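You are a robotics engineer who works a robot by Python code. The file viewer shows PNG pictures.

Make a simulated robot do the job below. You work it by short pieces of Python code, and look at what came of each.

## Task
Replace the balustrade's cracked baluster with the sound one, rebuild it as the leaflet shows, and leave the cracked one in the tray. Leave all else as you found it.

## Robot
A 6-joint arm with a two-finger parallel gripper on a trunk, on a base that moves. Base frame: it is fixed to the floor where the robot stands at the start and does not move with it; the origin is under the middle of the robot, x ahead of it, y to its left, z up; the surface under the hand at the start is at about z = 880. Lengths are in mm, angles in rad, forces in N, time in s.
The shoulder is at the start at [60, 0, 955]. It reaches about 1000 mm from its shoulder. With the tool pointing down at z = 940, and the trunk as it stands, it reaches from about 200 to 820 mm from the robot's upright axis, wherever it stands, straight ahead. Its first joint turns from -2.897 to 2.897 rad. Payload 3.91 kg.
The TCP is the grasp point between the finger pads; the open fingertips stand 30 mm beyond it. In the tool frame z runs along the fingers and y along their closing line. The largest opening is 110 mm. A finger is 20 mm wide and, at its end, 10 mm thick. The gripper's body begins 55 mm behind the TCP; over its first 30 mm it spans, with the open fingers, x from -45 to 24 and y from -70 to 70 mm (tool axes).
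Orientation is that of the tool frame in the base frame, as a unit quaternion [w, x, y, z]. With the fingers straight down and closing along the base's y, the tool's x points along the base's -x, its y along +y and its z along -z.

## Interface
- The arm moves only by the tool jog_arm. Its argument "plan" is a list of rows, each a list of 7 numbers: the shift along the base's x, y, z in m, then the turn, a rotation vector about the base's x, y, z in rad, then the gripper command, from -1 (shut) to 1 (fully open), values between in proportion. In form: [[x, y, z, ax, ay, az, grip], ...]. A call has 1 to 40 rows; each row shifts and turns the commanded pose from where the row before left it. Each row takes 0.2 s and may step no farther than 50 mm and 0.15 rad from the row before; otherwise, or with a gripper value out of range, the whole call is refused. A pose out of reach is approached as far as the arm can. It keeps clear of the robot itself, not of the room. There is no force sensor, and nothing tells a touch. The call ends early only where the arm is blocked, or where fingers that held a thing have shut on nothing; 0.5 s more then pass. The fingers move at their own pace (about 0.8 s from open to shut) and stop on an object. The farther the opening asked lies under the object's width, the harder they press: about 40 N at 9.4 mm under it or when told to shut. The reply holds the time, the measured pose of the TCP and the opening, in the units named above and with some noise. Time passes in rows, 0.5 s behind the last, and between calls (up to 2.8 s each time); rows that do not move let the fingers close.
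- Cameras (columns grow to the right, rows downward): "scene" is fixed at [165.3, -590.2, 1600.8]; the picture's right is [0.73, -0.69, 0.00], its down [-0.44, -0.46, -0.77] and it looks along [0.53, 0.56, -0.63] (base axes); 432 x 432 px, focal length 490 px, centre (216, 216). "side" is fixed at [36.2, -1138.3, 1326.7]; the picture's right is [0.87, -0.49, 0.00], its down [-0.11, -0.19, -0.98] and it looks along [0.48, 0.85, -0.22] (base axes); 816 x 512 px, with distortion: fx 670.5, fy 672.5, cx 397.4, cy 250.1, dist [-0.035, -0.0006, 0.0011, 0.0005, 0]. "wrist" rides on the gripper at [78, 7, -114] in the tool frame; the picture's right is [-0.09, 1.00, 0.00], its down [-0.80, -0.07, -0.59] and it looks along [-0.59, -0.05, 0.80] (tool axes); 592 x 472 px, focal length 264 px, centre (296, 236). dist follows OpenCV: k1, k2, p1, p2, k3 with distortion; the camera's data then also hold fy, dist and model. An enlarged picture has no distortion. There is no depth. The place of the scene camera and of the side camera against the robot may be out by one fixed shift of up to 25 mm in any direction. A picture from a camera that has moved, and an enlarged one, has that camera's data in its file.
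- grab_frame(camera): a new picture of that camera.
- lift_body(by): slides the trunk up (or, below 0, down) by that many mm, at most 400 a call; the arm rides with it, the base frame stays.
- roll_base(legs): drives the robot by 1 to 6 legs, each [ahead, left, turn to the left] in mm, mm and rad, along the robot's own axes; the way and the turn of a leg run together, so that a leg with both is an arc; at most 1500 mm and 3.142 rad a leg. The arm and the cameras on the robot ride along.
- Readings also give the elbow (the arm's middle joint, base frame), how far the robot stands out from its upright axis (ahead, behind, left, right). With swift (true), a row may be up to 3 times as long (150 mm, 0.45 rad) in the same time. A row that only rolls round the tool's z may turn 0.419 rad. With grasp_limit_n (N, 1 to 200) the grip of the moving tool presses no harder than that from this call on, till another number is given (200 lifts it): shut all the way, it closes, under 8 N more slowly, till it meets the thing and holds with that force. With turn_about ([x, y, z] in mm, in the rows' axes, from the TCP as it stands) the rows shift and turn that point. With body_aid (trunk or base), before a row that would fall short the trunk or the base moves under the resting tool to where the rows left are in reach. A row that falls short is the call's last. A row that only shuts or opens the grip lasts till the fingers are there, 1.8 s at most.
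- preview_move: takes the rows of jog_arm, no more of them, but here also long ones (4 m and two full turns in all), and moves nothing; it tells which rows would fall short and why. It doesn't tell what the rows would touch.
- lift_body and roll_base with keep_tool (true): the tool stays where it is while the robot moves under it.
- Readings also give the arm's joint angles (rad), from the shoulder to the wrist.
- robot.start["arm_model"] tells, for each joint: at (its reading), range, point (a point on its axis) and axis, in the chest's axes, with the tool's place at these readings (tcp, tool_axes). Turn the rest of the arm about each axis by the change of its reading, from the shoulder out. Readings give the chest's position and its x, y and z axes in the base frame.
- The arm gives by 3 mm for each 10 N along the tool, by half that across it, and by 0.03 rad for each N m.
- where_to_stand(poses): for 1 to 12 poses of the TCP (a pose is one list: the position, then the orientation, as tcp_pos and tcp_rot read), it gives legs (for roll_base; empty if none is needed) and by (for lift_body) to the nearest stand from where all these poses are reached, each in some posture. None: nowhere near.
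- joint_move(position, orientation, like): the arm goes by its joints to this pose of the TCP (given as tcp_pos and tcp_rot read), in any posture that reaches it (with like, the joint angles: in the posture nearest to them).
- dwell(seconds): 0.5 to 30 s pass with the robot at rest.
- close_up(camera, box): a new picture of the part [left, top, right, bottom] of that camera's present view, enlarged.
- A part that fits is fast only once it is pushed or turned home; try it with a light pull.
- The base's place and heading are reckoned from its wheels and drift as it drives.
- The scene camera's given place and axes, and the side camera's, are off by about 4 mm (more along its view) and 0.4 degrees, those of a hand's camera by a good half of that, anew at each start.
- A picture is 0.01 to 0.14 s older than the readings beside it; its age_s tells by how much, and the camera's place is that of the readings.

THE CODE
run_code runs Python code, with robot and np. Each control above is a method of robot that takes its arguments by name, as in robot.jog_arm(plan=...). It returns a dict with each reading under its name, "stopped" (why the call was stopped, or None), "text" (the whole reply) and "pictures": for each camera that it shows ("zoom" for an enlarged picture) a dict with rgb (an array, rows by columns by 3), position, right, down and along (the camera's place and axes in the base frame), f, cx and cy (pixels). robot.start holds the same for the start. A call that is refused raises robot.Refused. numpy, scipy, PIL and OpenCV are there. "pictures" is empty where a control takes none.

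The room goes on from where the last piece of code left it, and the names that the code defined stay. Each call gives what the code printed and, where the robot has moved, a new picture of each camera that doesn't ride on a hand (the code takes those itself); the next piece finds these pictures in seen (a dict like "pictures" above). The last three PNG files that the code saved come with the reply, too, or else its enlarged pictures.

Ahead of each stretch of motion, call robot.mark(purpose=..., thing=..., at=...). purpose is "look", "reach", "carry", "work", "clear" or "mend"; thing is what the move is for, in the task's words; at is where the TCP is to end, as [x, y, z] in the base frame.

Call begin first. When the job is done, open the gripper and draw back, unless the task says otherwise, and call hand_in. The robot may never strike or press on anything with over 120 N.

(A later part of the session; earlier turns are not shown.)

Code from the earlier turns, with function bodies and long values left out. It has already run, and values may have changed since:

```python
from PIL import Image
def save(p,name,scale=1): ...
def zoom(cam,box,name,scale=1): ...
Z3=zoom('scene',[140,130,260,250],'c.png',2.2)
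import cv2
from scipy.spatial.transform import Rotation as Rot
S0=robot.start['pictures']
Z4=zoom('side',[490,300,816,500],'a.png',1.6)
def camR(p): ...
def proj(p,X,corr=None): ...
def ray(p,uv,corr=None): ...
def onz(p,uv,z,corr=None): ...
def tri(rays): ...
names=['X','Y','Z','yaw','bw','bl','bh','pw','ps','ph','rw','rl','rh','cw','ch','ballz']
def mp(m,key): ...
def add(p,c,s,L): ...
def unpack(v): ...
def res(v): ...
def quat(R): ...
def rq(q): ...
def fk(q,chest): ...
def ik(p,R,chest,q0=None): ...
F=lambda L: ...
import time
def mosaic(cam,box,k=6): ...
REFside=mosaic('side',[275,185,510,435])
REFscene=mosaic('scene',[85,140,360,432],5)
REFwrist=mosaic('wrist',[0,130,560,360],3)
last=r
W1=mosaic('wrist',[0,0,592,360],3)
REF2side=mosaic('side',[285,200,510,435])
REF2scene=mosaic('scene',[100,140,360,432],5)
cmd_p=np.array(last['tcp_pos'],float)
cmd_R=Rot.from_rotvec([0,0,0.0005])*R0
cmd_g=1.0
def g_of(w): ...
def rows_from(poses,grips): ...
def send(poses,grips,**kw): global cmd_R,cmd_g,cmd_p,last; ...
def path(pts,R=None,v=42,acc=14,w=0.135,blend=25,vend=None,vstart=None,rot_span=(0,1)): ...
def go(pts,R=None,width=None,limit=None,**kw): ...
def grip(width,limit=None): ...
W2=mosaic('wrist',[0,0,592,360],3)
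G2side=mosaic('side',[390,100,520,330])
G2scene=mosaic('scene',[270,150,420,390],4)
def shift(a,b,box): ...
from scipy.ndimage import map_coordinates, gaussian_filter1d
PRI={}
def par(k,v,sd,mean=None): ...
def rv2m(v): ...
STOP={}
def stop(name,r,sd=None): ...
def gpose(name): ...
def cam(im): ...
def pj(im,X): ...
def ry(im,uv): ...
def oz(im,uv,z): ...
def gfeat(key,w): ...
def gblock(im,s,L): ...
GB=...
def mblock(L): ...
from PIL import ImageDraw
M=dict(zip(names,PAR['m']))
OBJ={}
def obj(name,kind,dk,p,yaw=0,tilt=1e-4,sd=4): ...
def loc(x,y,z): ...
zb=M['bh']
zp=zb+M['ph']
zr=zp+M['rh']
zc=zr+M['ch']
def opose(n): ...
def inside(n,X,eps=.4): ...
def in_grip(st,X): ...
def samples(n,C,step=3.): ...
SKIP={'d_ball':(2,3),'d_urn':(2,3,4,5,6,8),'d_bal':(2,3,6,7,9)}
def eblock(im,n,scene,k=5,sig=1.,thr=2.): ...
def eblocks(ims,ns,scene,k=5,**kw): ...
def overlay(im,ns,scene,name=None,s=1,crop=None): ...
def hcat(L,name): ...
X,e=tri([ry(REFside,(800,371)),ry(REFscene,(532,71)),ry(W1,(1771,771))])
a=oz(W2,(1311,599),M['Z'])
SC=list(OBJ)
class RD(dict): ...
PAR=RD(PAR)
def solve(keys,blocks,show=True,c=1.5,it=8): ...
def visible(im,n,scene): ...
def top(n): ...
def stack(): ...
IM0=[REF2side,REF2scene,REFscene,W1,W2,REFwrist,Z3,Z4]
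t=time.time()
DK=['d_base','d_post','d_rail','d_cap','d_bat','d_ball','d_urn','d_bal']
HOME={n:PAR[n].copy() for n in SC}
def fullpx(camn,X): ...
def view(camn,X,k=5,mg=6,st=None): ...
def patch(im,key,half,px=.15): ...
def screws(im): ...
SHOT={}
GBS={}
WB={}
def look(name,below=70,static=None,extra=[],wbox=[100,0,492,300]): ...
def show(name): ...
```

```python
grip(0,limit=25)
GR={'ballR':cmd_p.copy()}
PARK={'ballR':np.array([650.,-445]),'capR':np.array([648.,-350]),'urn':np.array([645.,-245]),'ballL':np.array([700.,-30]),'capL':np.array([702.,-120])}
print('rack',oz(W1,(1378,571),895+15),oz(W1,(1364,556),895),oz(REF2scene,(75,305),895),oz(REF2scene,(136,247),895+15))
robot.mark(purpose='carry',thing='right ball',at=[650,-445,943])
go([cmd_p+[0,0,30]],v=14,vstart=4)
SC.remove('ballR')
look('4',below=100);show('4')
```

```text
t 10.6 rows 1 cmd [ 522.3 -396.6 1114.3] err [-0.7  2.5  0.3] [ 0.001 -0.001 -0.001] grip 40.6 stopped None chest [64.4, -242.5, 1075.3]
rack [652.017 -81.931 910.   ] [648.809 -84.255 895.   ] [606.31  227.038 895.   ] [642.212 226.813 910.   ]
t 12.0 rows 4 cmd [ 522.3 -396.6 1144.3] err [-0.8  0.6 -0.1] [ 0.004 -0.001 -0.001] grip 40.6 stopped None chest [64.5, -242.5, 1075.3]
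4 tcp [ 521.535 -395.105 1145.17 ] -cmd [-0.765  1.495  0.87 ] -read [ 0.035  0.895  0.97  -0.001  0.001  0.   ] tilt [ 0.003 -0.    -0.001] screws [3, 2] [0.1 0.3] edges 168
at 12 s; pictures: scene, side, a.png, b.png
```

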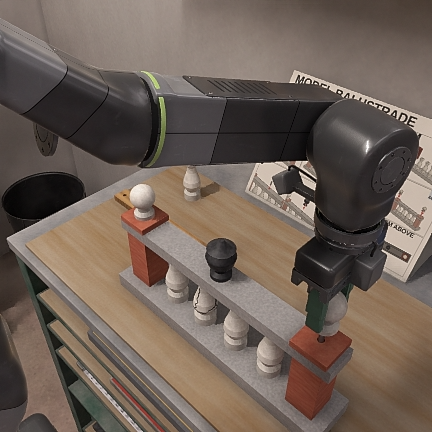

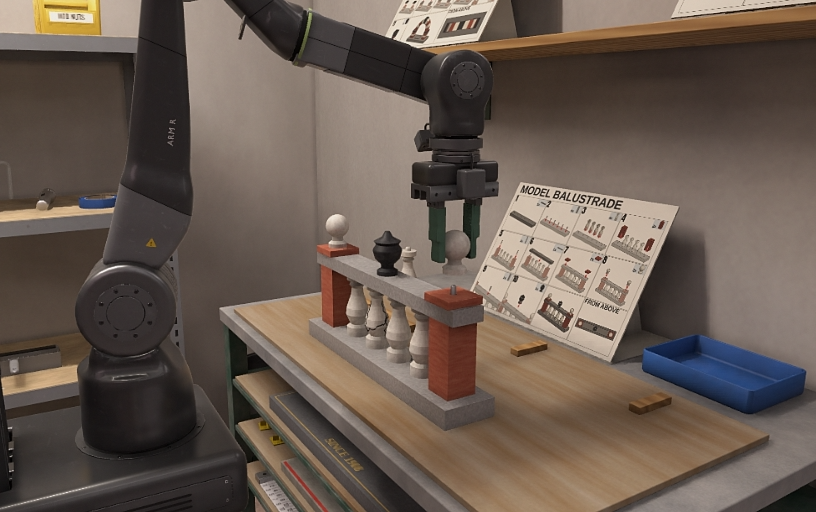

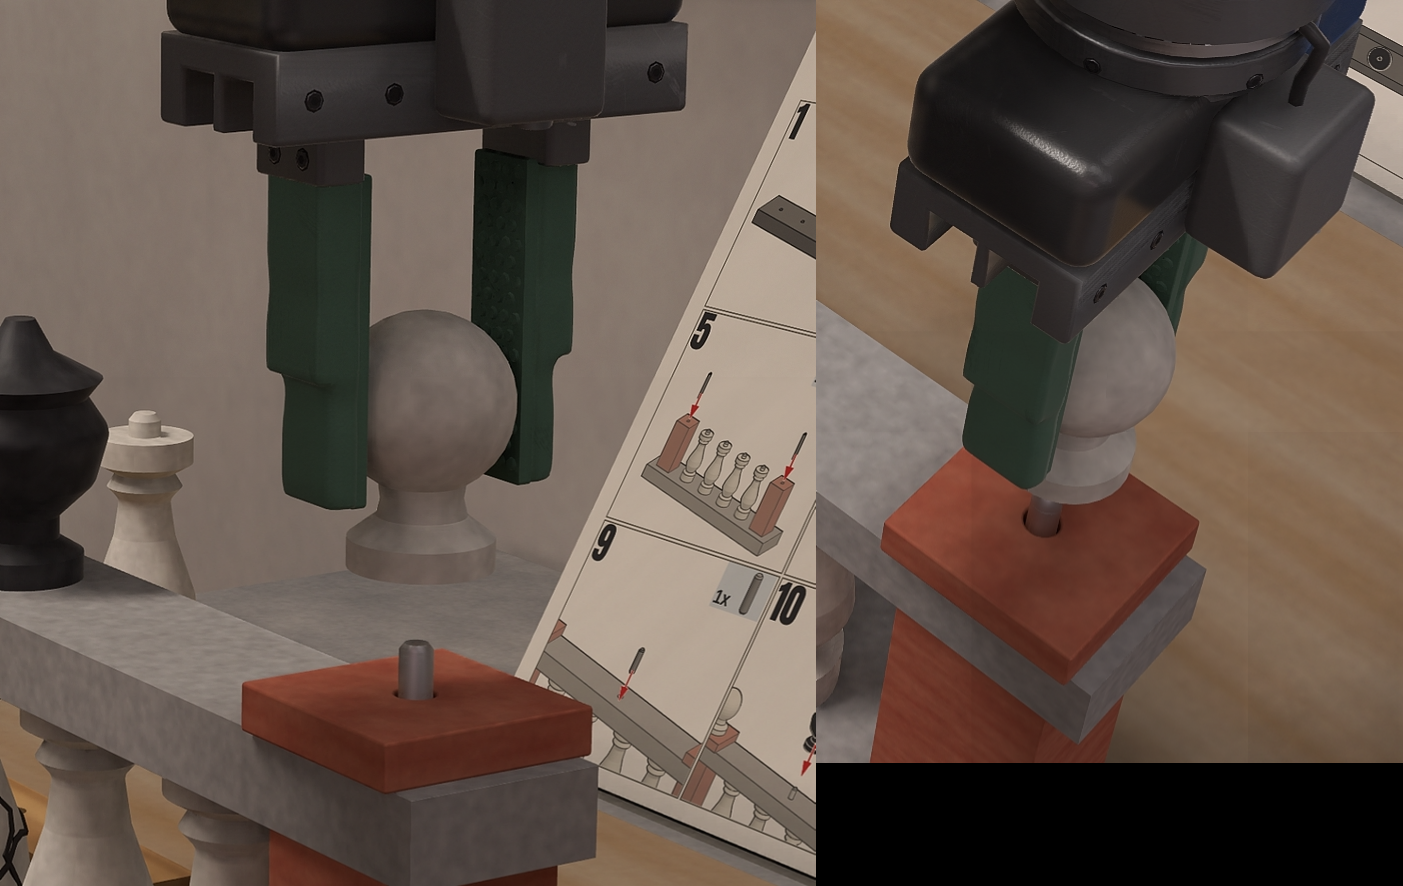

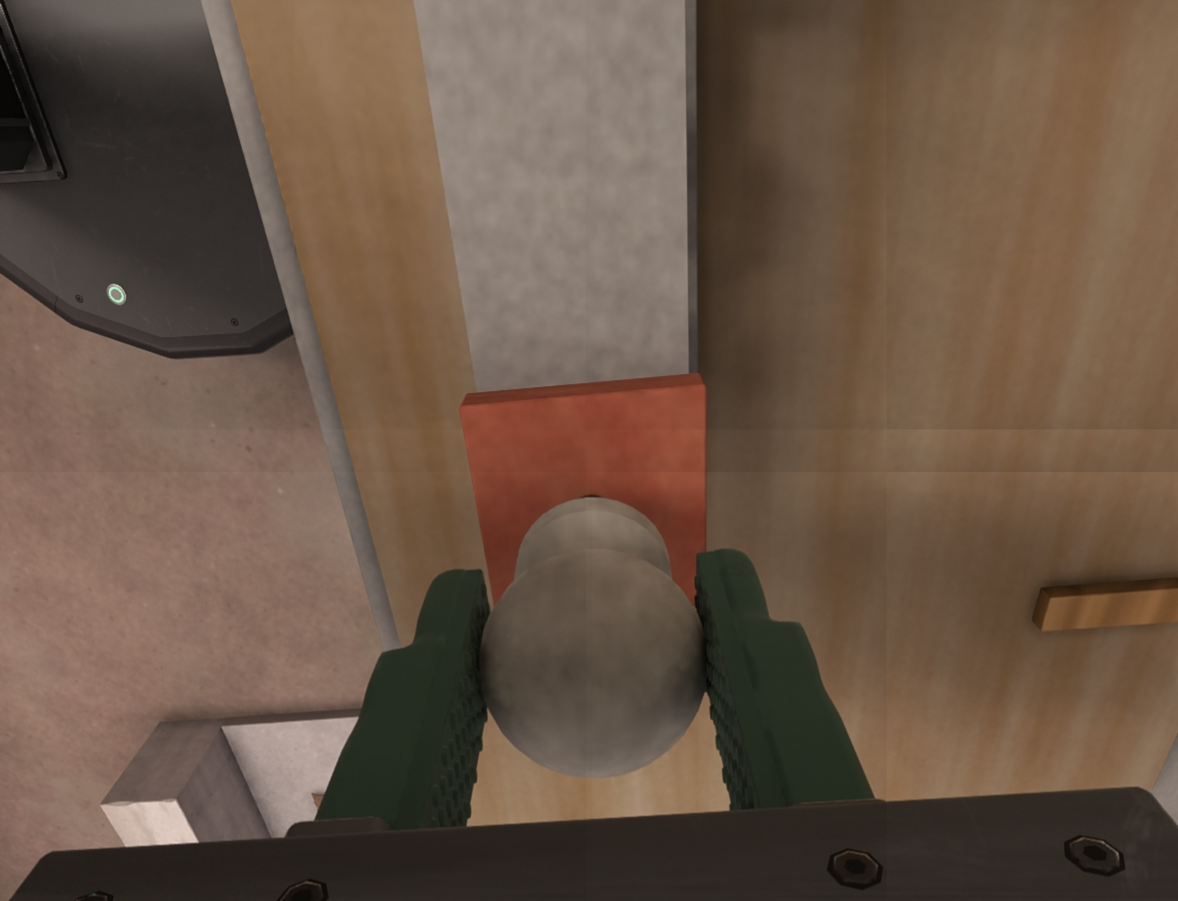

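```python
def fit(n,ims,p0=None,yaw=None,tilt=.03,ks=(9,5,3),sd=3,zfix=None,thr=2.):
    v=PAR[n].copy()
    if p0 is not None: v[:3]=p0; v[3:5]=0
    if yaw is not None: v[5]=yaw
    if zfix is not None: v[2]=zfix
    par(n,v,[sd,sd,sd if zfix is None else .2]+[tilt,tilt,.05 if OBJ[n]['kind']=='box' else 1e-5])
    for k in ks:
        eb=eblocks(ims,[n],SC,k,thr=thr); solve([n],eb,show=False)
    print(n,PAR[n],[(b.im['cam'],len(b()),float(np.median(abs(b())).round(2))) for b in eb])
    return PAR[n].copy()
fit('ballR',SHOT['4'],HOME['ballR'][:3]+[0,0,30])
go([[650,-445,1146],[650,-445,942.6]],blend=60,vend=5)
look('5',extra=[[650,-445,895]]);show('5')
fit('ballR',SHOT['5'],[650,-445,895.5])
```

```text
ballR [ 521.695 -396.479 1097.341    0.005   -0.001    0.   ] [('side', 112, 0.15), ('scene', 60, 0.2), ('wrist', 100, 0.2)]
t 15.0 rows 13 cmd [ 650.  -445.   942.6] err [-0.4  0.7 -0.3] [ 0.004 -0.001 -0.001] grip 40.6 stopped None chest [65.6, -242.5, 1074.1]
5 tcp [ 649.087 -444.331  943.043] -cmd [-0.913  0.669  0.443] -read [-0.513 -0.031  0.743 -0.    -0.    -0.001] tilt [ 0.004 -0.002 -0.002] screws [] [] edges 13
ballR [ 649.33  -445.259  897.154   -0.027   -0.009    0.   ] [('side', 64, 1.06), ('scene', 35, 1.55), ('wrist', 91, 0.61)]
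at 15 s; pictures: scene, side, a.png, b.png
```

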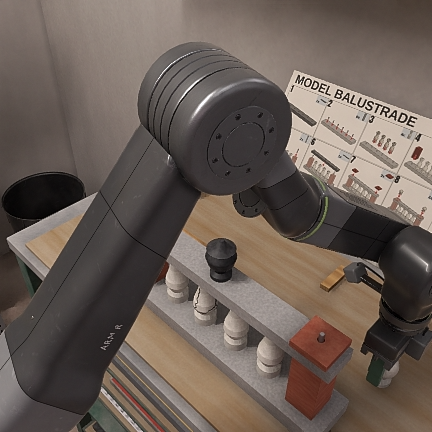

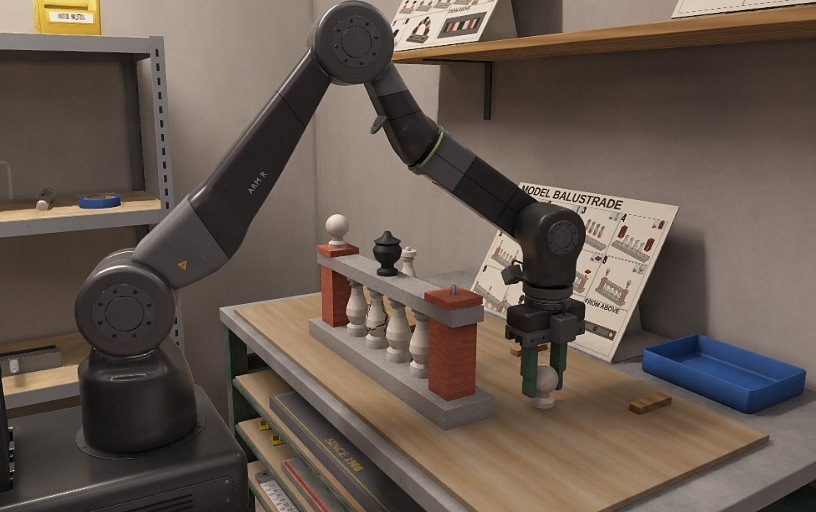

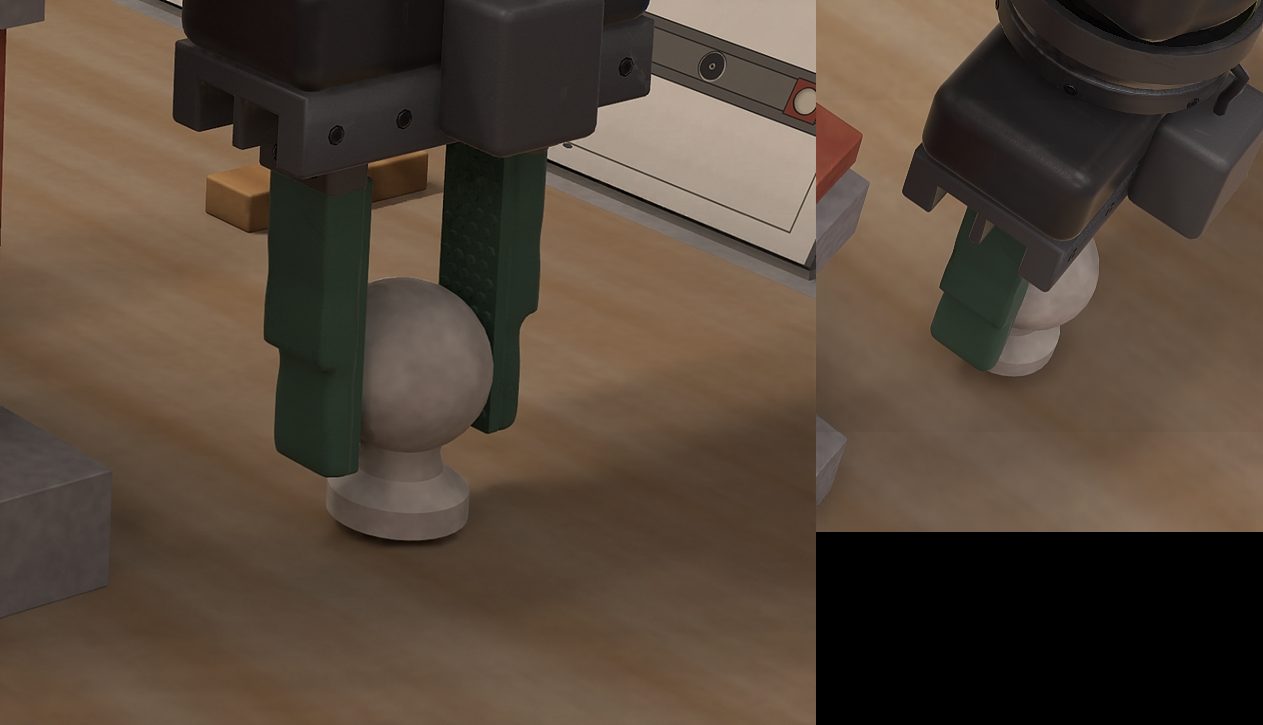

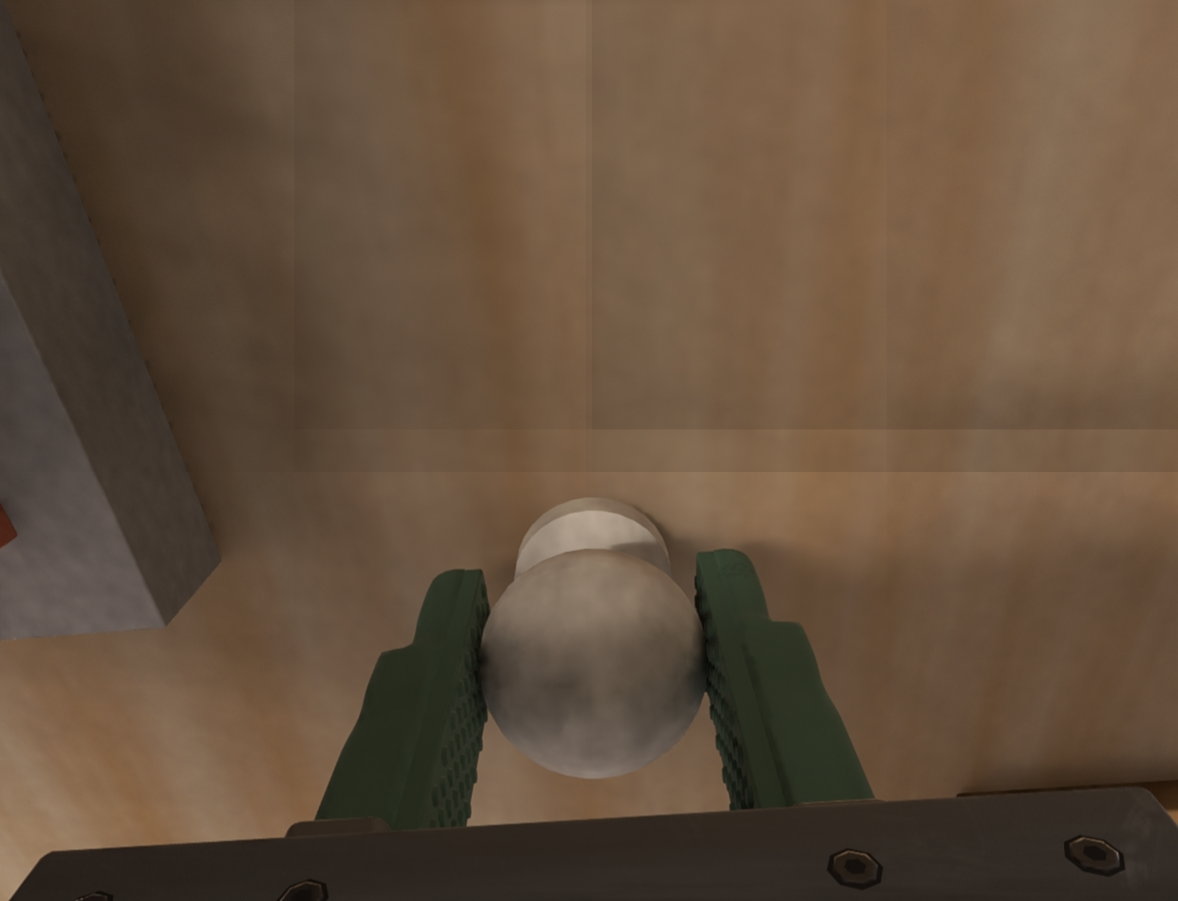

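```python
GBS['5']=[gblock(SHOT['5'][0],1,[(('s',-1,-2),(336.5,134.5)),(('s',-1,-1),(404.5,118.5)),(('s',-1,2),(626.5,66.5))])]
solve(['g_5'],GBS['5'])
for k in (8,4):
    WB['5']=eblocks([SHOT['5'][2]],['base','postR'],SC,k); solve(['g_5'],GBS['5']+WB['5'])
def clone(n,new):
    OBJ[new]=dict(OBJ[n]);PAR[new]=PAR[n].copy();PRI[new]=(PRI[n][0].copy(),PRI[n][1].copy())
fit('ballR',SHOT['5'],[649,-445,898],tilt=.005);clone('ballR','ballR5')
WB['5']+=eblocks(SHOT['5'],['ballR5'],SC,3)
for s in '12': PRI['g_'+s][1][:3]=.8
PRI['g_0'][1][2]=.8
SC0=list(HOME);PAR['ballR']=HOME['ballR'].copy();par('ballR',HOME['ballR'],[4,4,4,1e-4,1e-4,1e-5])
# frozen copies of the as-found parts, for later recalibration
for n in SC0: clone(n,n+'_0'); PRI[n+'_0'][1][:3]=30
SC00=[n+'_0' for n in SC0]
for k in DK: PRI[k]=(PAR[k].copy(),np.where(PRI[k][1]<.1,.01,5.))
EB0=eblocks(IM0,SC00,SC00,3)+eblocks([SHOT['3'][2]],SC00,SC00,3)+eblocks([SHOT['4'][2]],['rail_0','capR_0'],SC00,3)
WB['5']=eblocks([SHOT['5'][2]],['base_0'],SC00,3)+eblocks(SHOT['5'],['ballR5'],SC,3)
def stack():
    r=[PAR[a+'_0'][2]-top(b+'_0')-.3 for a,b in [('postR','base'),('postL','base'),('b1','base'),('b2','base'),('b3','base'),('b4','base'),('rail','postR'),('capR','rail'),('capL','rail'),('urn','rail'),('ballR','capR'),('ballL','capL')]]
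    r+=[PAR[a+'_0'][2]-PAR['base_0'][2] for a in ['spare','bat1','bat2']]
    return np.array(r)/.15
GK=['side','scene','he','gf']+['g_%d'%i for i in range(6)]
solve(GK+SC00+DK+['ballR5'],GB+EB0+[stack]+GBS['3']+GBS['4']+GBS['5']+WB['5'])
for s in '12345': print(s,gpose(s)[0]-STOP[s]['cmd'][0])
```

```text
median res 0.32 6
g_5 [-1.239  2.453  2.825 -0.001  0.    -0.   ] +- [0.52 0.55 0.28]
median res 0.16 31
g_5 [-2.359  1.383  3.373 -0.     0.001 -0.   ] +- [0.1  0.13 0.12]
median res 0.2 39
g_5 [-2.377  1.396  3.389 -0.     0.001 -0.   ] +- [0.09 0.13 0.12]
ballR [ 647.374 -444.248  897.87     0.005   -0.001    0.   ] [('side', 102, 0.15), ('scene', 46, 0.3), ('wrist', 108, 0.27)]
median res 0.14 11029
side [-13.113   6.49   -4.167   0.002  -0.002  -0.   ] +- [1.51 1.84 0.77]
scene [ -7.884   8.488 -10.257  -0.005   0.001   0.   ] +- [1.01 0.67 1.3 ]
he [  78.341    6.117 -112.581    0.003    0.002   -0.003] +- [0.21 0.08 0.54]
gf [ 23.234  25.141  45.85  -64.167   5.456  16.176 -48.592   9.536   0.652  29.883] +- [0.08 0.08 0.12]
g_0 [-0.179 -2.415  0.456 -0.     0.001 -0.001] +- [0.52 0.75 0.33]
g_1 [-0.221  0.097  0.477 -0.     0.001 -0.001] +- [0.39 0.37 0.44]
g_2 [ 0.733 -1.222 -2.03  -0.001 -0.001 -0.   ] +- [0.36 0.36 0.35]
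g_3 [-0.094  0.515  0.496 -0.    -0.    -0.   ] +- [0.36 0.36 0.33]
g_4 [ 0.488  0.258  0.181 -0.     0.     0.   ] +- [0.36 0.36 0.34]
g_5 [-0.847  0.415  0.7   -0.001  0.002  0.001] +- [0.44 0.39 0.54]
base_0 [ 516.083 -216.835  892.242    0.       0.       0.032] +- [0.41 0.57 0.72]
rail_0 [ 516.23  -216.799 1032.033    0.       0.       0.032] +- [0.4  0.57 0.55]
postR_0 [ 521.984 -396.441  922.172    0.       0.       0.027] +- [0.36 0.36 0.67]
capR_0 [ 521.98  -396.401 1054.268    0.       0.       0.033] +- [0.36 0.36 0.53]
ballR_0 [ 522.    -396.433 1065.959    0.       0.       0.   ] +- [0.36 0.36 0.53]
postL_0 [510.395 -37.088 922.119   0.      0.      0.032] +- [0.52 0.94 0.67]
capL_0 [ 510.406  -37.091 1054.289    0.       0.       0.03 ] +- [0.52 0.94 0.54]
ballL_0 [ 510.484  -37.    1065.844    0.       0.       0.   ] +- [0.52 0.94 0.53]
urn_0 [ 516.203 -216.71  1053.968    0.       0.       0.   ] +- [0.4  0.56 0.54]
b1_0 [ 512.786 -111.965  922.064    0.       0.       0.   ] +- [0.46 0.77 0.67]
b2_0 [ 515.061 -181.852  922.067    0.       0.       0.   ] +- [0.42 0.63 0.67]
b3_0 [ 517.312 -251.734  922.086    0.       0.       0.   ] +- [0.39 0.5  0.67]
b4_0 [ 519.531 -321.632  922.116    0.       0.       0.   ] +- [0.37 0.4  0.67]
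spare_0 [750.151 120.481 891.971   0.      0.      0.   ] +- [0.83 1.31 0.73]
bat1_0 [ 772.525 -268.546  892.188    0.       0.       0.033] +- [0.69 0.53 0.72]
bat2_0 [ 780.918 -527.978  892.183    0.       0.       0.032] +- [0.7  0.55 0.72]
d_base [ 42.299 224.557  29.431] +- [0.1  0.54 0.08]
d_post [ 23.757  23.783 109.561] +- [0.06 0.06 0.31]
d_rail [ 25.986 214.651  21.737] +- [0.07 0.52 0.07]
d_cap [28.824 28.842 11.084] +- [0.07 0.07 0.04]
d_bat [34.717  9.75  11.395] +- [0.11 0.04 0.09]
d_ball [16.985  0.002 17.007  7.001 10.074 12.345  9.619 19.527 20.915 37.919] +- [0.05 0.01 0.05]
d_urn [16.876  0.    16.965  6.945 10.418 11.072 10.446 16.898 19.805 25.863 23.61  38.988 18.142 49.223 21.922 53.865  8.677 61.028  4.043 69.937] +- [0.06 0.01 0.06]
d_bal [ 18.942   0.003  18.965  15.963  11.876  19.763  15.138  25.272  20.414  38.164  18.99   49.979  11.545  71.741   9.542  85.764  14.028  90.885   9.572
  98.07   17.98   99.855  17.932 109.879   6.159 110.018   5.852 115.76    4.131 118.541] +- [0.05 0.01 0.05]
ballR5 [ 648.884 -445.329  895.035    0.004   -0.001    0.   ] +- [0.45 0.4  0.71]
1 [-41.921  24.797  77.477]
2 [-0.967  0.578  0.27 ]
3 [-0.594  1.715  0.096]
4 [-0.312  0.858  0.081]
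5 [-1.247  1.115  0.4  ]
at 15 s; pictures: none, as the robot has not moved
```

```python
scale=lambda:np.array([(np.linalg.norm(PAR['postL_0'][:2]-PAR['postR_0'][:2])-360)/.5]*20)
solve(GK+SC00+DK+['ballR5'],GB+EB0+[stack,scale]+GBS['3']+GBS['4']+GBS['5']+WB['5'],show=['base_0','capR_0','capL_0','ballR5','d_bal','d_cap'])
for s in '2345': print(s,gpose(s)[0]-STOP[s]['cmd'][0])
OFF=np.mean([gpose(s)[0]-STOP[s]['cmd'][0] for s in '2345'],0);print(OFF)
for n in SC0: PAR[n]=PAR[n+'_0'].copy();HOME[n]=PAR[n].copy()
ZB=PAR['base'][2]
cmd_p=cmd_p+OFF   # from here on the aim is in the calibrated frame
gap=PAR['ballR5'][2]-ZB;print('gap',gap)
go([cmd_p-[0,0,gap+.1]],v=3)
PK={'ballR':cmd_p.copy()}
robot.mark(purpose='clear',thing='right ball',at=(cmd_p+[0,0,60]).tolist())
grip(80)
def capgrasp(n): return PAR[n][:3]+[0,0,31.5]
tgt=capgrasp('capR')
robot.mark(purpose='reach',thing='right cap',at=tgt.tolist())
go([[cmd_p[0],cmd_p[1],1135],[tgt[0],tgt[1],1135],tgt],blend=[55,22],vend=6)
look('6');show('6')
```

```text
median res 0.14 11049
base_0 [ 516.057 -216.606  891.986    0.       0.       0.032] +- [0.4  0.37 0.53]
capR_0 [ 521.958 -396.397 1054.215    0.       0.       0.033] +- [0.36 0.36 0.53]
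capL_0 [ 510.379  -36.637 1054.235    0.       0.       0.03 ] +- [0.51 0.38 0.53]
ballR5 [ 649.018 -445.39   894.784    0.004   -0.001    0.   ] +- [0.37 0.38 0.53]
d_bal [ 18.966   0.003  18.989  15.983  11.891  19.788  15.157  25.303  20.439  38.212  19.014  50.041  11.559  71.83    9.554  85.871  14.046  90.998   9.636
  98.11   18.003  99.979  17.955 110.016   6.167 110.155   5.86  115.905   4.136 118.689] +- [0.02 0.01 0.02]
d_cap [28.86  28.878 11.098] +- [0.02 0.02 0.03]
2 [-0.986  0.583  0.329]
3 [-0.616  1.72   0.086]
4 [-0.334  0.863  0.108]
5 [-1.113  1.057  0.179]
[-0.762  1.056  0.175]
gap 2.798215075490475
t 15.6 rows 2 cmd [ 649.238 -443.944  939.877] err [0.762 0.344 0.023] [ 0.004  0.001 -0.001] grip 40.6 stopped None chest [65.7, -242.5, 1074.1]
t 16.4 rows 1 cmd [ 649.238 -443.944  939.877] err [ 0.762  0.244 -0.277] [ 0.004  0.001 -0.001] grip 79.5 stopped None chest [65.6, -242.5, 1074.1]
t 19.3 rows 13 cmd [ 521.958 -396.397 1085.715] err [ 1.442 -0.103  1.485] [ 0.004  0.001 -0.001] grip 79.5 stopped None chest [64.2, -243.2, 1075.1]
6 tcp [ 522.727 -395.859 1086.623] -cmd [0.77  0.539 0.908] -read [-0.673  0.641 -0.577 -0.001  0.     0.   ] tilt [ 0.003  0.002 -0.001] screws [3, 2] [0.3 0.6] edges 167
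at 19 s; pictures: scene, side, a.png, b.png
```

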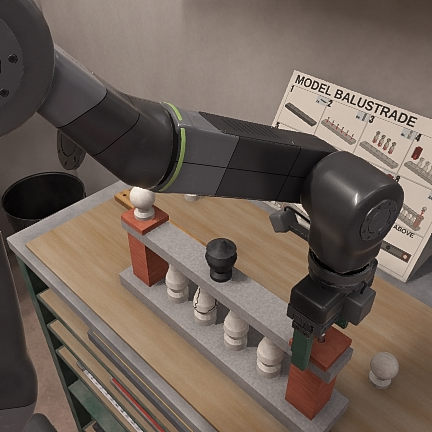

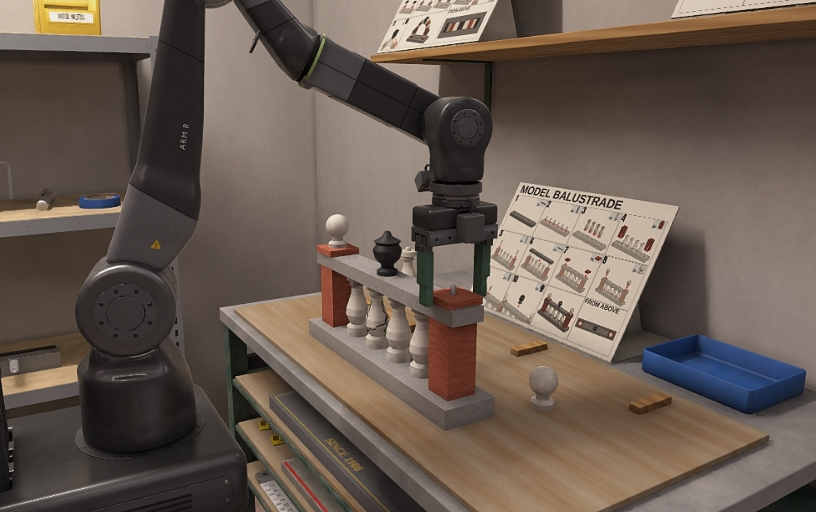

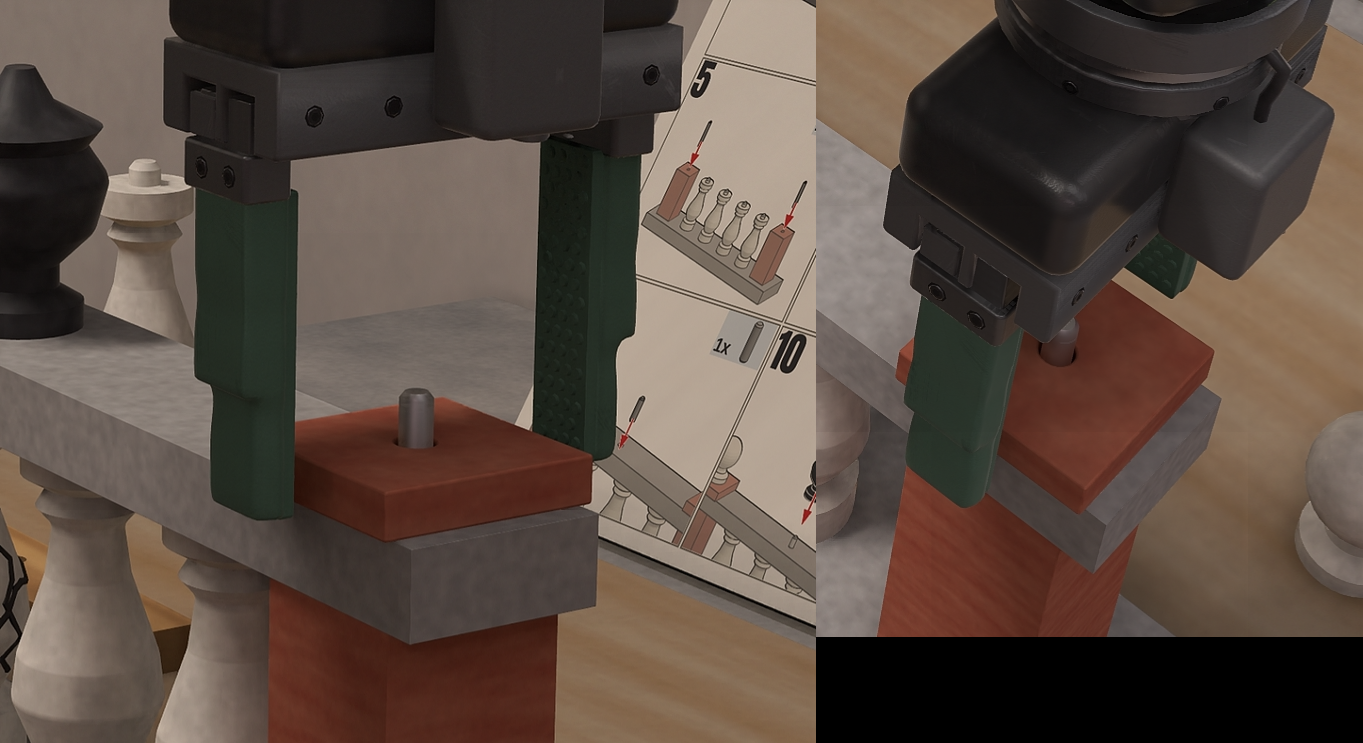

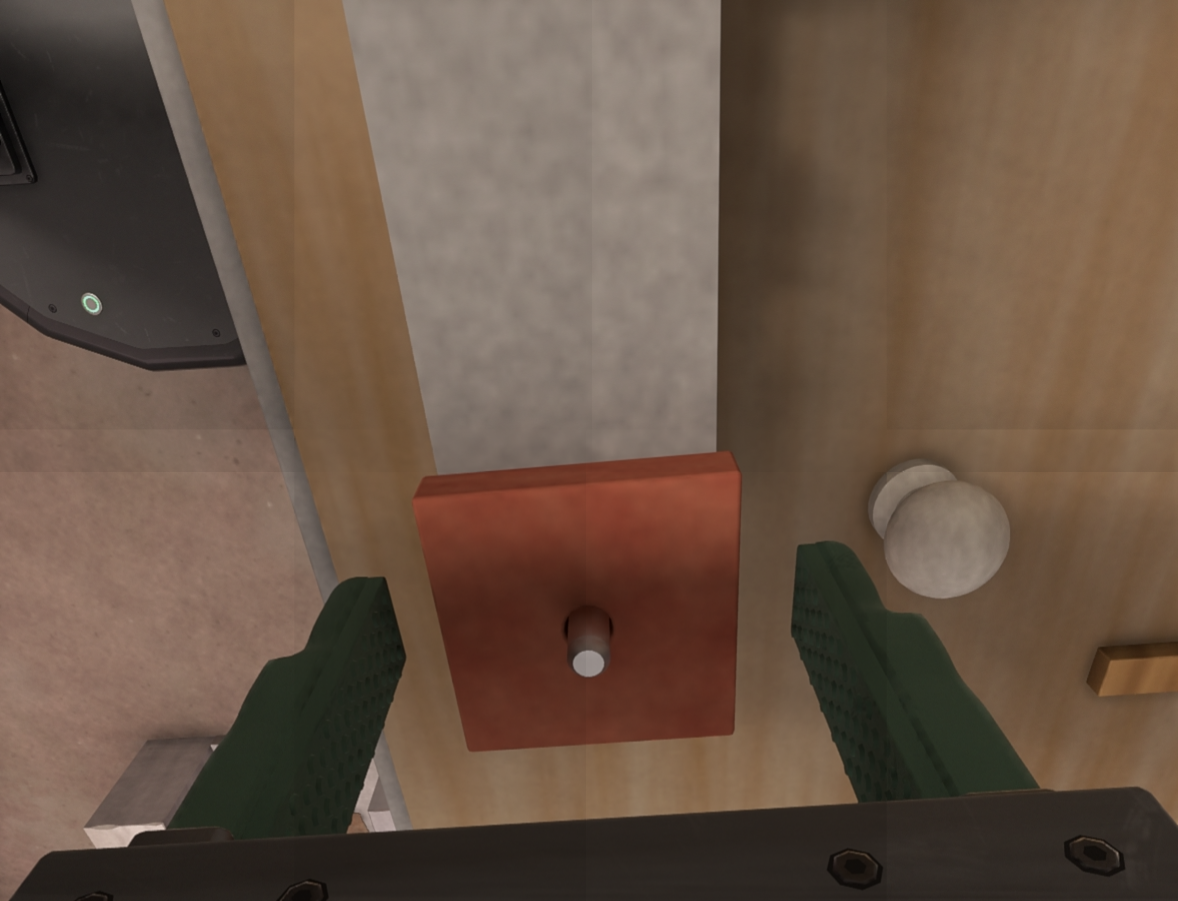

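```python
fit('ballR',SHOT['6']+[view('side',[[650,-445,892],[650,-445,952]],6,st='6'),view('scene',[[650,-445,892],[650,-445,952]],6,st='6')],[649.3,-445.3,ZB],tilt=1e-4);SC.append('ballR')
def close(d=None,limit=25,width=0):
    if d is None: return grip(width,limit)
    p=cmd_p+np.array(d,float);return send([(p,cmd_R),(p,cmd_R)],[cmd_g,g_of(width)],grasp_limit_n=limit)
close([-.6,0,-.6])
GR['capR']=cmd_p.copy()
robot.mark(purpose='carry',thing='right cap',at=[648,-350,924])
go([cmd_p+[0,0,42]],v=14,vstart=4)
SC.remove('capR')
look('7',below=90);show('7')
fit('capR',SHOT['7'],HOME['capR'][:3]+[0,0,42])
```

```text
ballR [ 648.89  -445.528  891.835    0.       0.       0.   ] [('scene', 60, 0.14), ('wrist', 123, 0.25), ('side', 149, 0.17), ('scene', 128, 0.12)]
t 21.0 rows 2 cmd [ 521.358 -396.397 1085.115] err [ 1.042 -0.403  0.385] [ 0.004  0.001 -0.001] grip 57.4 stopped None chest [64.1, -243.2, 1075.1]
t 22.4 rows 5 cmd [ 521.358 -396.397 1127.115] err [-0.358  0.597  0.185] [ 0.001  0.001 -0.001] grip 57.4 stopped None chest [64.1, -243.2, 1075.1]
7 tcp [ 520.622 -396.069 1127.832] -cmd [-0.735  0.329  0.717] -read [-0.378 -0.269  0.532 -0.001 -0.001 -0.   ] tilt [ 0.001  0.    -0.001] screws [3, 2] [0.3 0.5] edges 222
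capR [ 520.731 -396.367 1096.14     0.      -0.003    0.032] [('side', 77, 0.28), ('scene', 73, 0.18), ('wrist', 84, 0.4)]
at 22 s; pictures: scene, side, a.png, b.png
```

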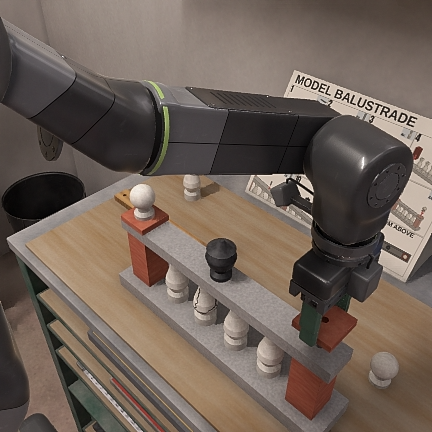

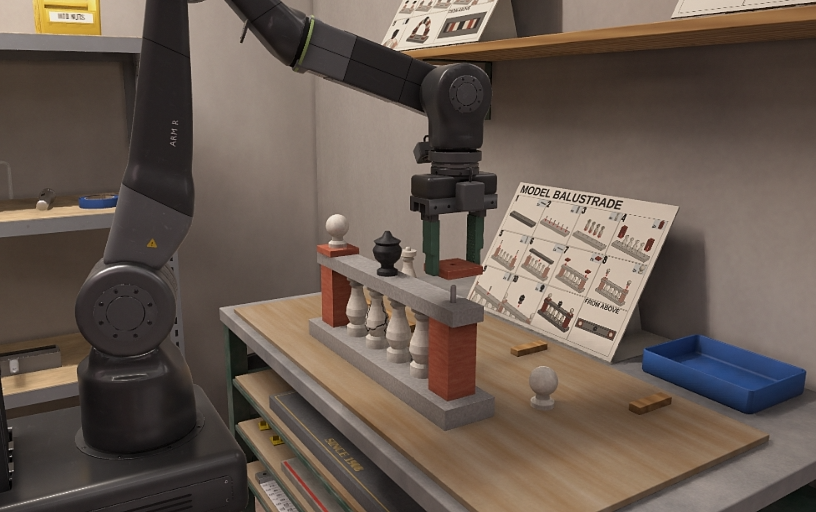

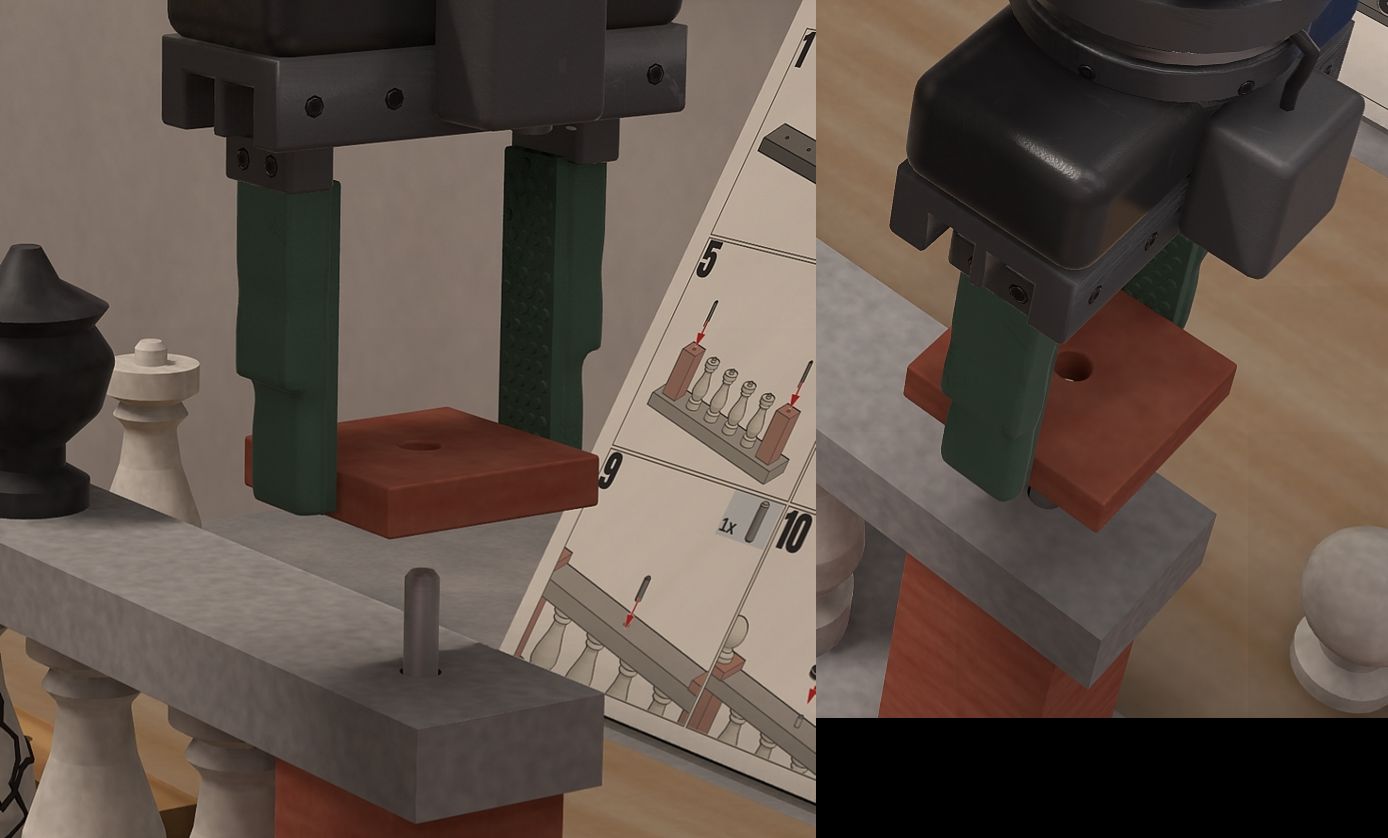

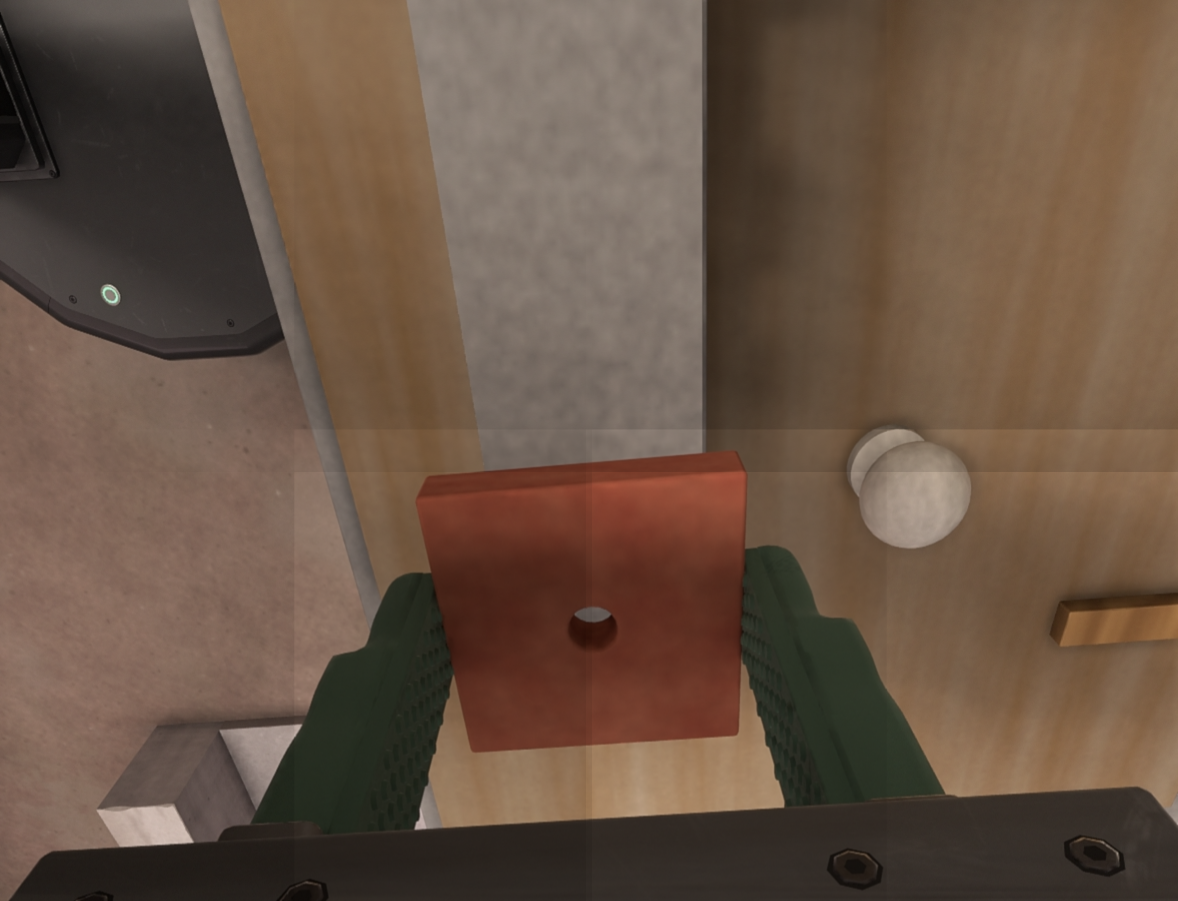

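```python
def held(n,st): 
    p,R=gpose(st);return p-PAR[n][:3]
def park(n,st,thing,width=80,blend=60,via=None):
    h=held(n,st);x,y=PARK[n];z=ZB+h[2]-.4
    go([[x,y,cmd_p[2]+2],[x,y,z]] if via is None else via+[[x,y,z]],blend=blend,vend=4)
    PK[n]=cmd_p.copy();PAR[n][:3]=[x-h[0],y-h[1],ZB];PAR[n][3:5]=0
    robot.mark(purpose='clear',thing=thing,at=(cmd_p+[0,0,60]).tolist());grip(width);SC.append(n)
def reach(tgt,thing,zc,blend=[55,22],**kw):
    tgt=np.array(tgt,float);robot.mark(purpose='reach',thing=thing,at=tgt.tolist())
    go([[cmd_p[0],cmd_p[1],zc],[tgt[0],tgt[1],zc],tgt],blend=blend,vend=6,**kw)
park('capR','7','right cap')
reach(PAR['urn'][:3]+[-.4,-.5,48.5],'urn',1172,blend=[70,25])
STATIC=['base','rail','postR','postL','b1','b2','b3','b4','bat1','bat2']
look('8',static=STATIC+['urn']);show('8')
print(PAR['urn'])
```

```text
t 25.5 rows 14 cmd [ 648.    -350.     923.277] err [ 0.6   -0.6    0.523] [ 0.     0.    -0.001] grip 57.4 stopped None chest [64.6, -243.1, 1075.2]
t 26.3 rows 1 cmd [ 648.    -350.     923.277] err [-0.3    0.7   -1.177] [ 0.004  0.001 -0.001] grip 80.1 stopped None chest [65.4, -243.3, 1074.6]
t 30.5 rows 16 cmd [ 515.778 -216.982 1102.414] err [-1.478  1.282 -0.114] [ 0.001  0.001 -0.001] grip 80.1 stopped None chest [65.5, -242.5, 1074.2]
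8 tcp [ 515.763 -216.605 1102.484] -cmd [-0.014  0.377  0.07 ] -read [ 1.463 -0.905  0.184 -0.001  0.001 -0.001] tilt [ 0.     0.002 -0.002] screws [3, 2] [0.5 0.3] edges 218
[ 516.178 -216.482 1053.914    0.       0.       0.   ]
at 31 s; pictures: scene, side, a.png, b.png
```

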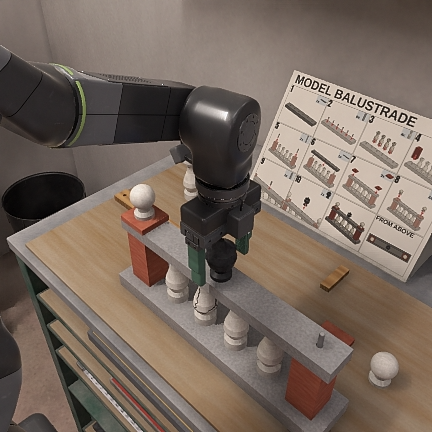

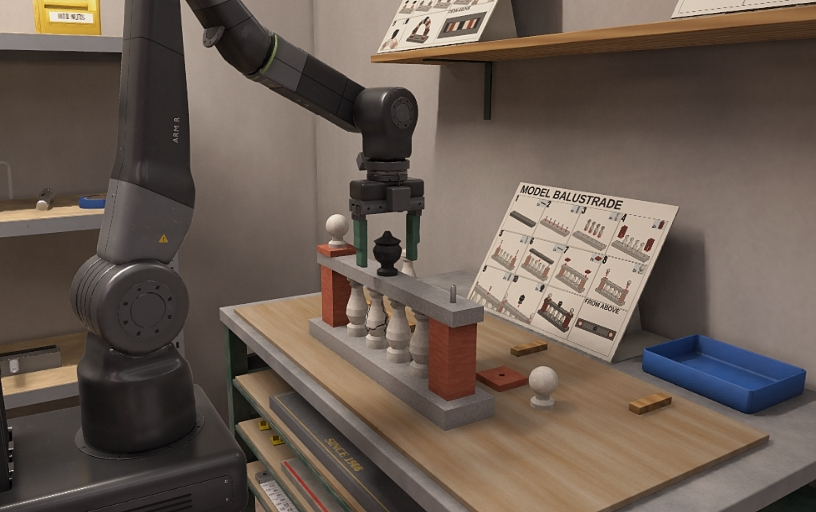

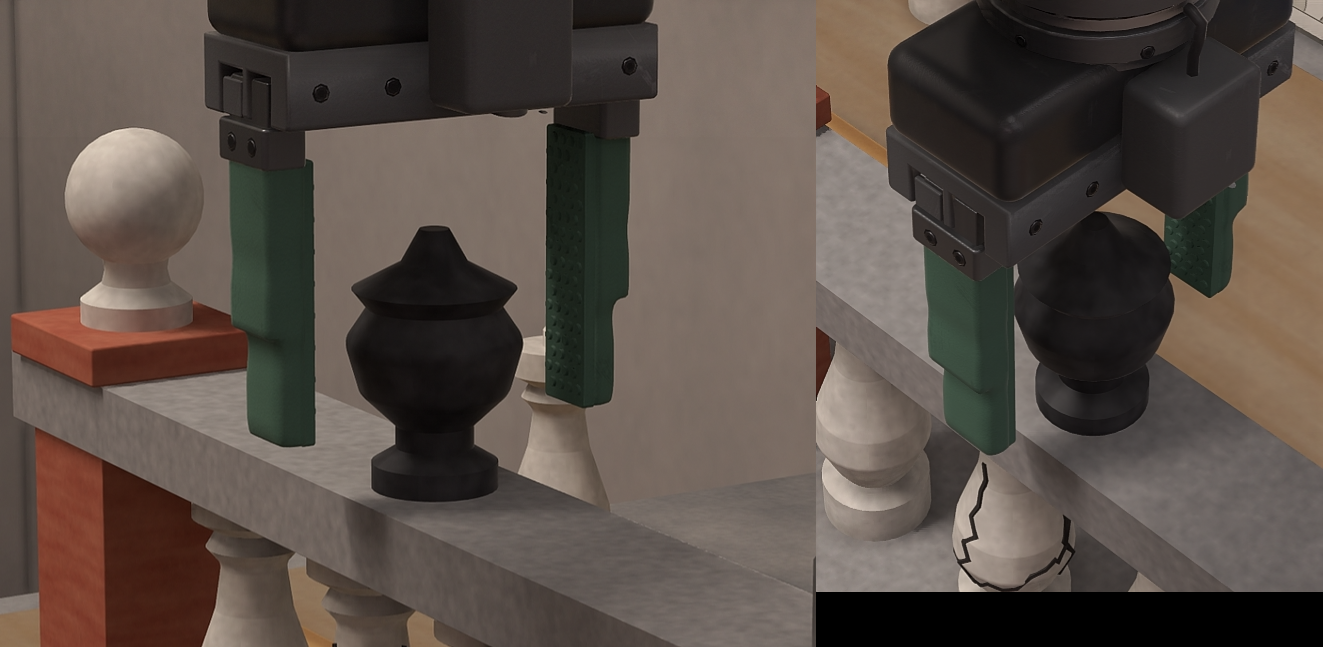

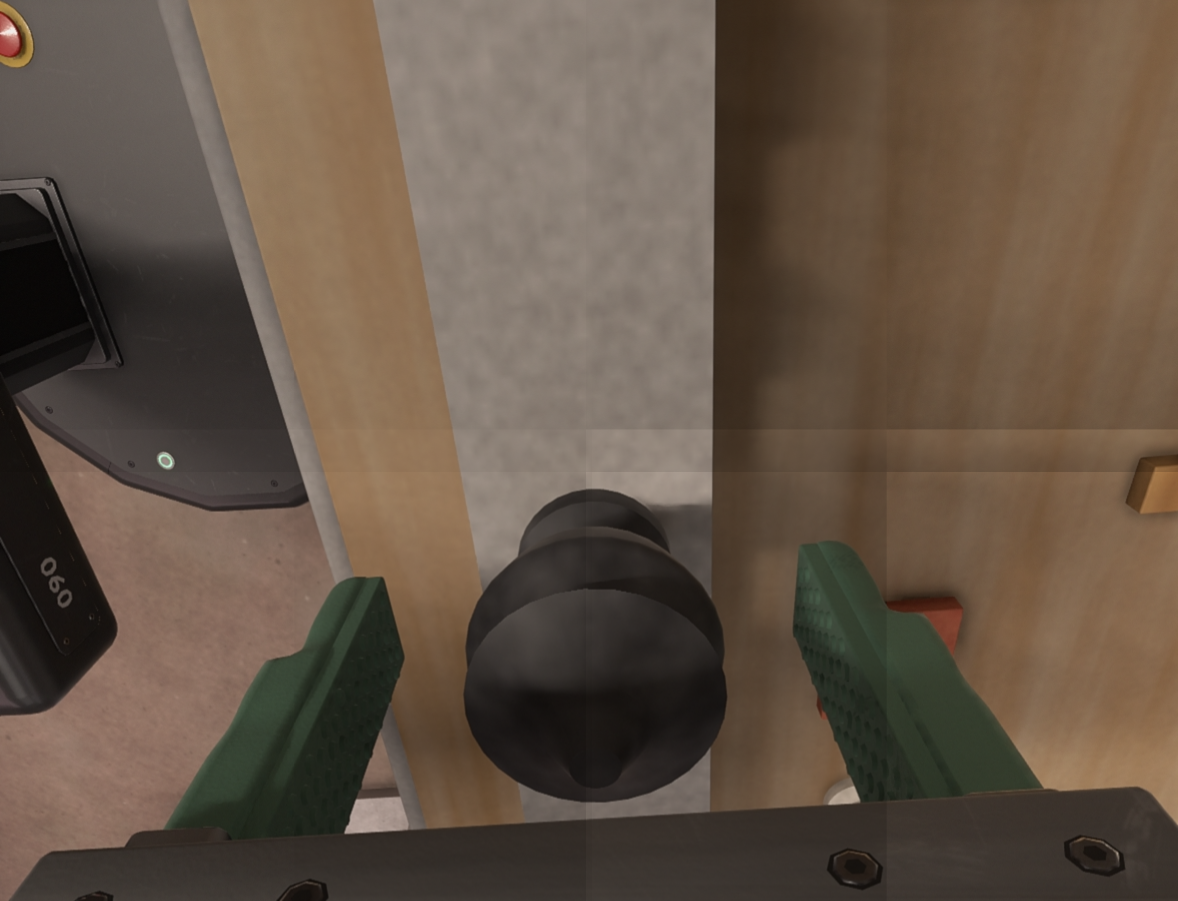

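```python
close();GR['urn']=cmd_p.copy()
PARK['urn']=np.array([655.,-255])
robot.mark(purpose='carry',thing='urn',at=[655,-255,940])
go([cmd_p+[.4,0,32]],v=14,vstart=4)
SC.remove('urn')
look('9',below=100,static=STATIC);show('9')
fit('urn',SHOT['9'],HOME['urn'][:3]+[0,0,32])
```

```text
t 32.3 rows 1 cmd [ 515.778 -216.982 1102.414] err [-1.478  1.582  0.286] [-0.     0.006 -0.001] grip 46.7 stopped None chest [65.4, -242.3, 1074.2]
t 33.5 rows 4 cmd [ 516.178 -216.982 1134.414] err [-1.478  0.782  0.686] [-0.     0.003 -0.001] grip 46.7 stopped None chest [65.5, -242.5, 1074.2]
9 tcp [ 516.089 -215.965 1135.349] -cmd [-0.088  1.017  0.935] -read [ 1.389  0.235  0.249 -0.001  0.002 -0.   ] tilt [-0.001  0.005 -0.001] screws [3, 2] [0.1 0.1] edges 90
urn [ 516.239 -216.307 1086.404   -0.      -0.003    0.   ] [('side', 160, 0.19), ('scene', 98, 0.19), ('wrist', 143, 0.24)]
at 34 s; pictures: scene, side, a.png, b.png
```

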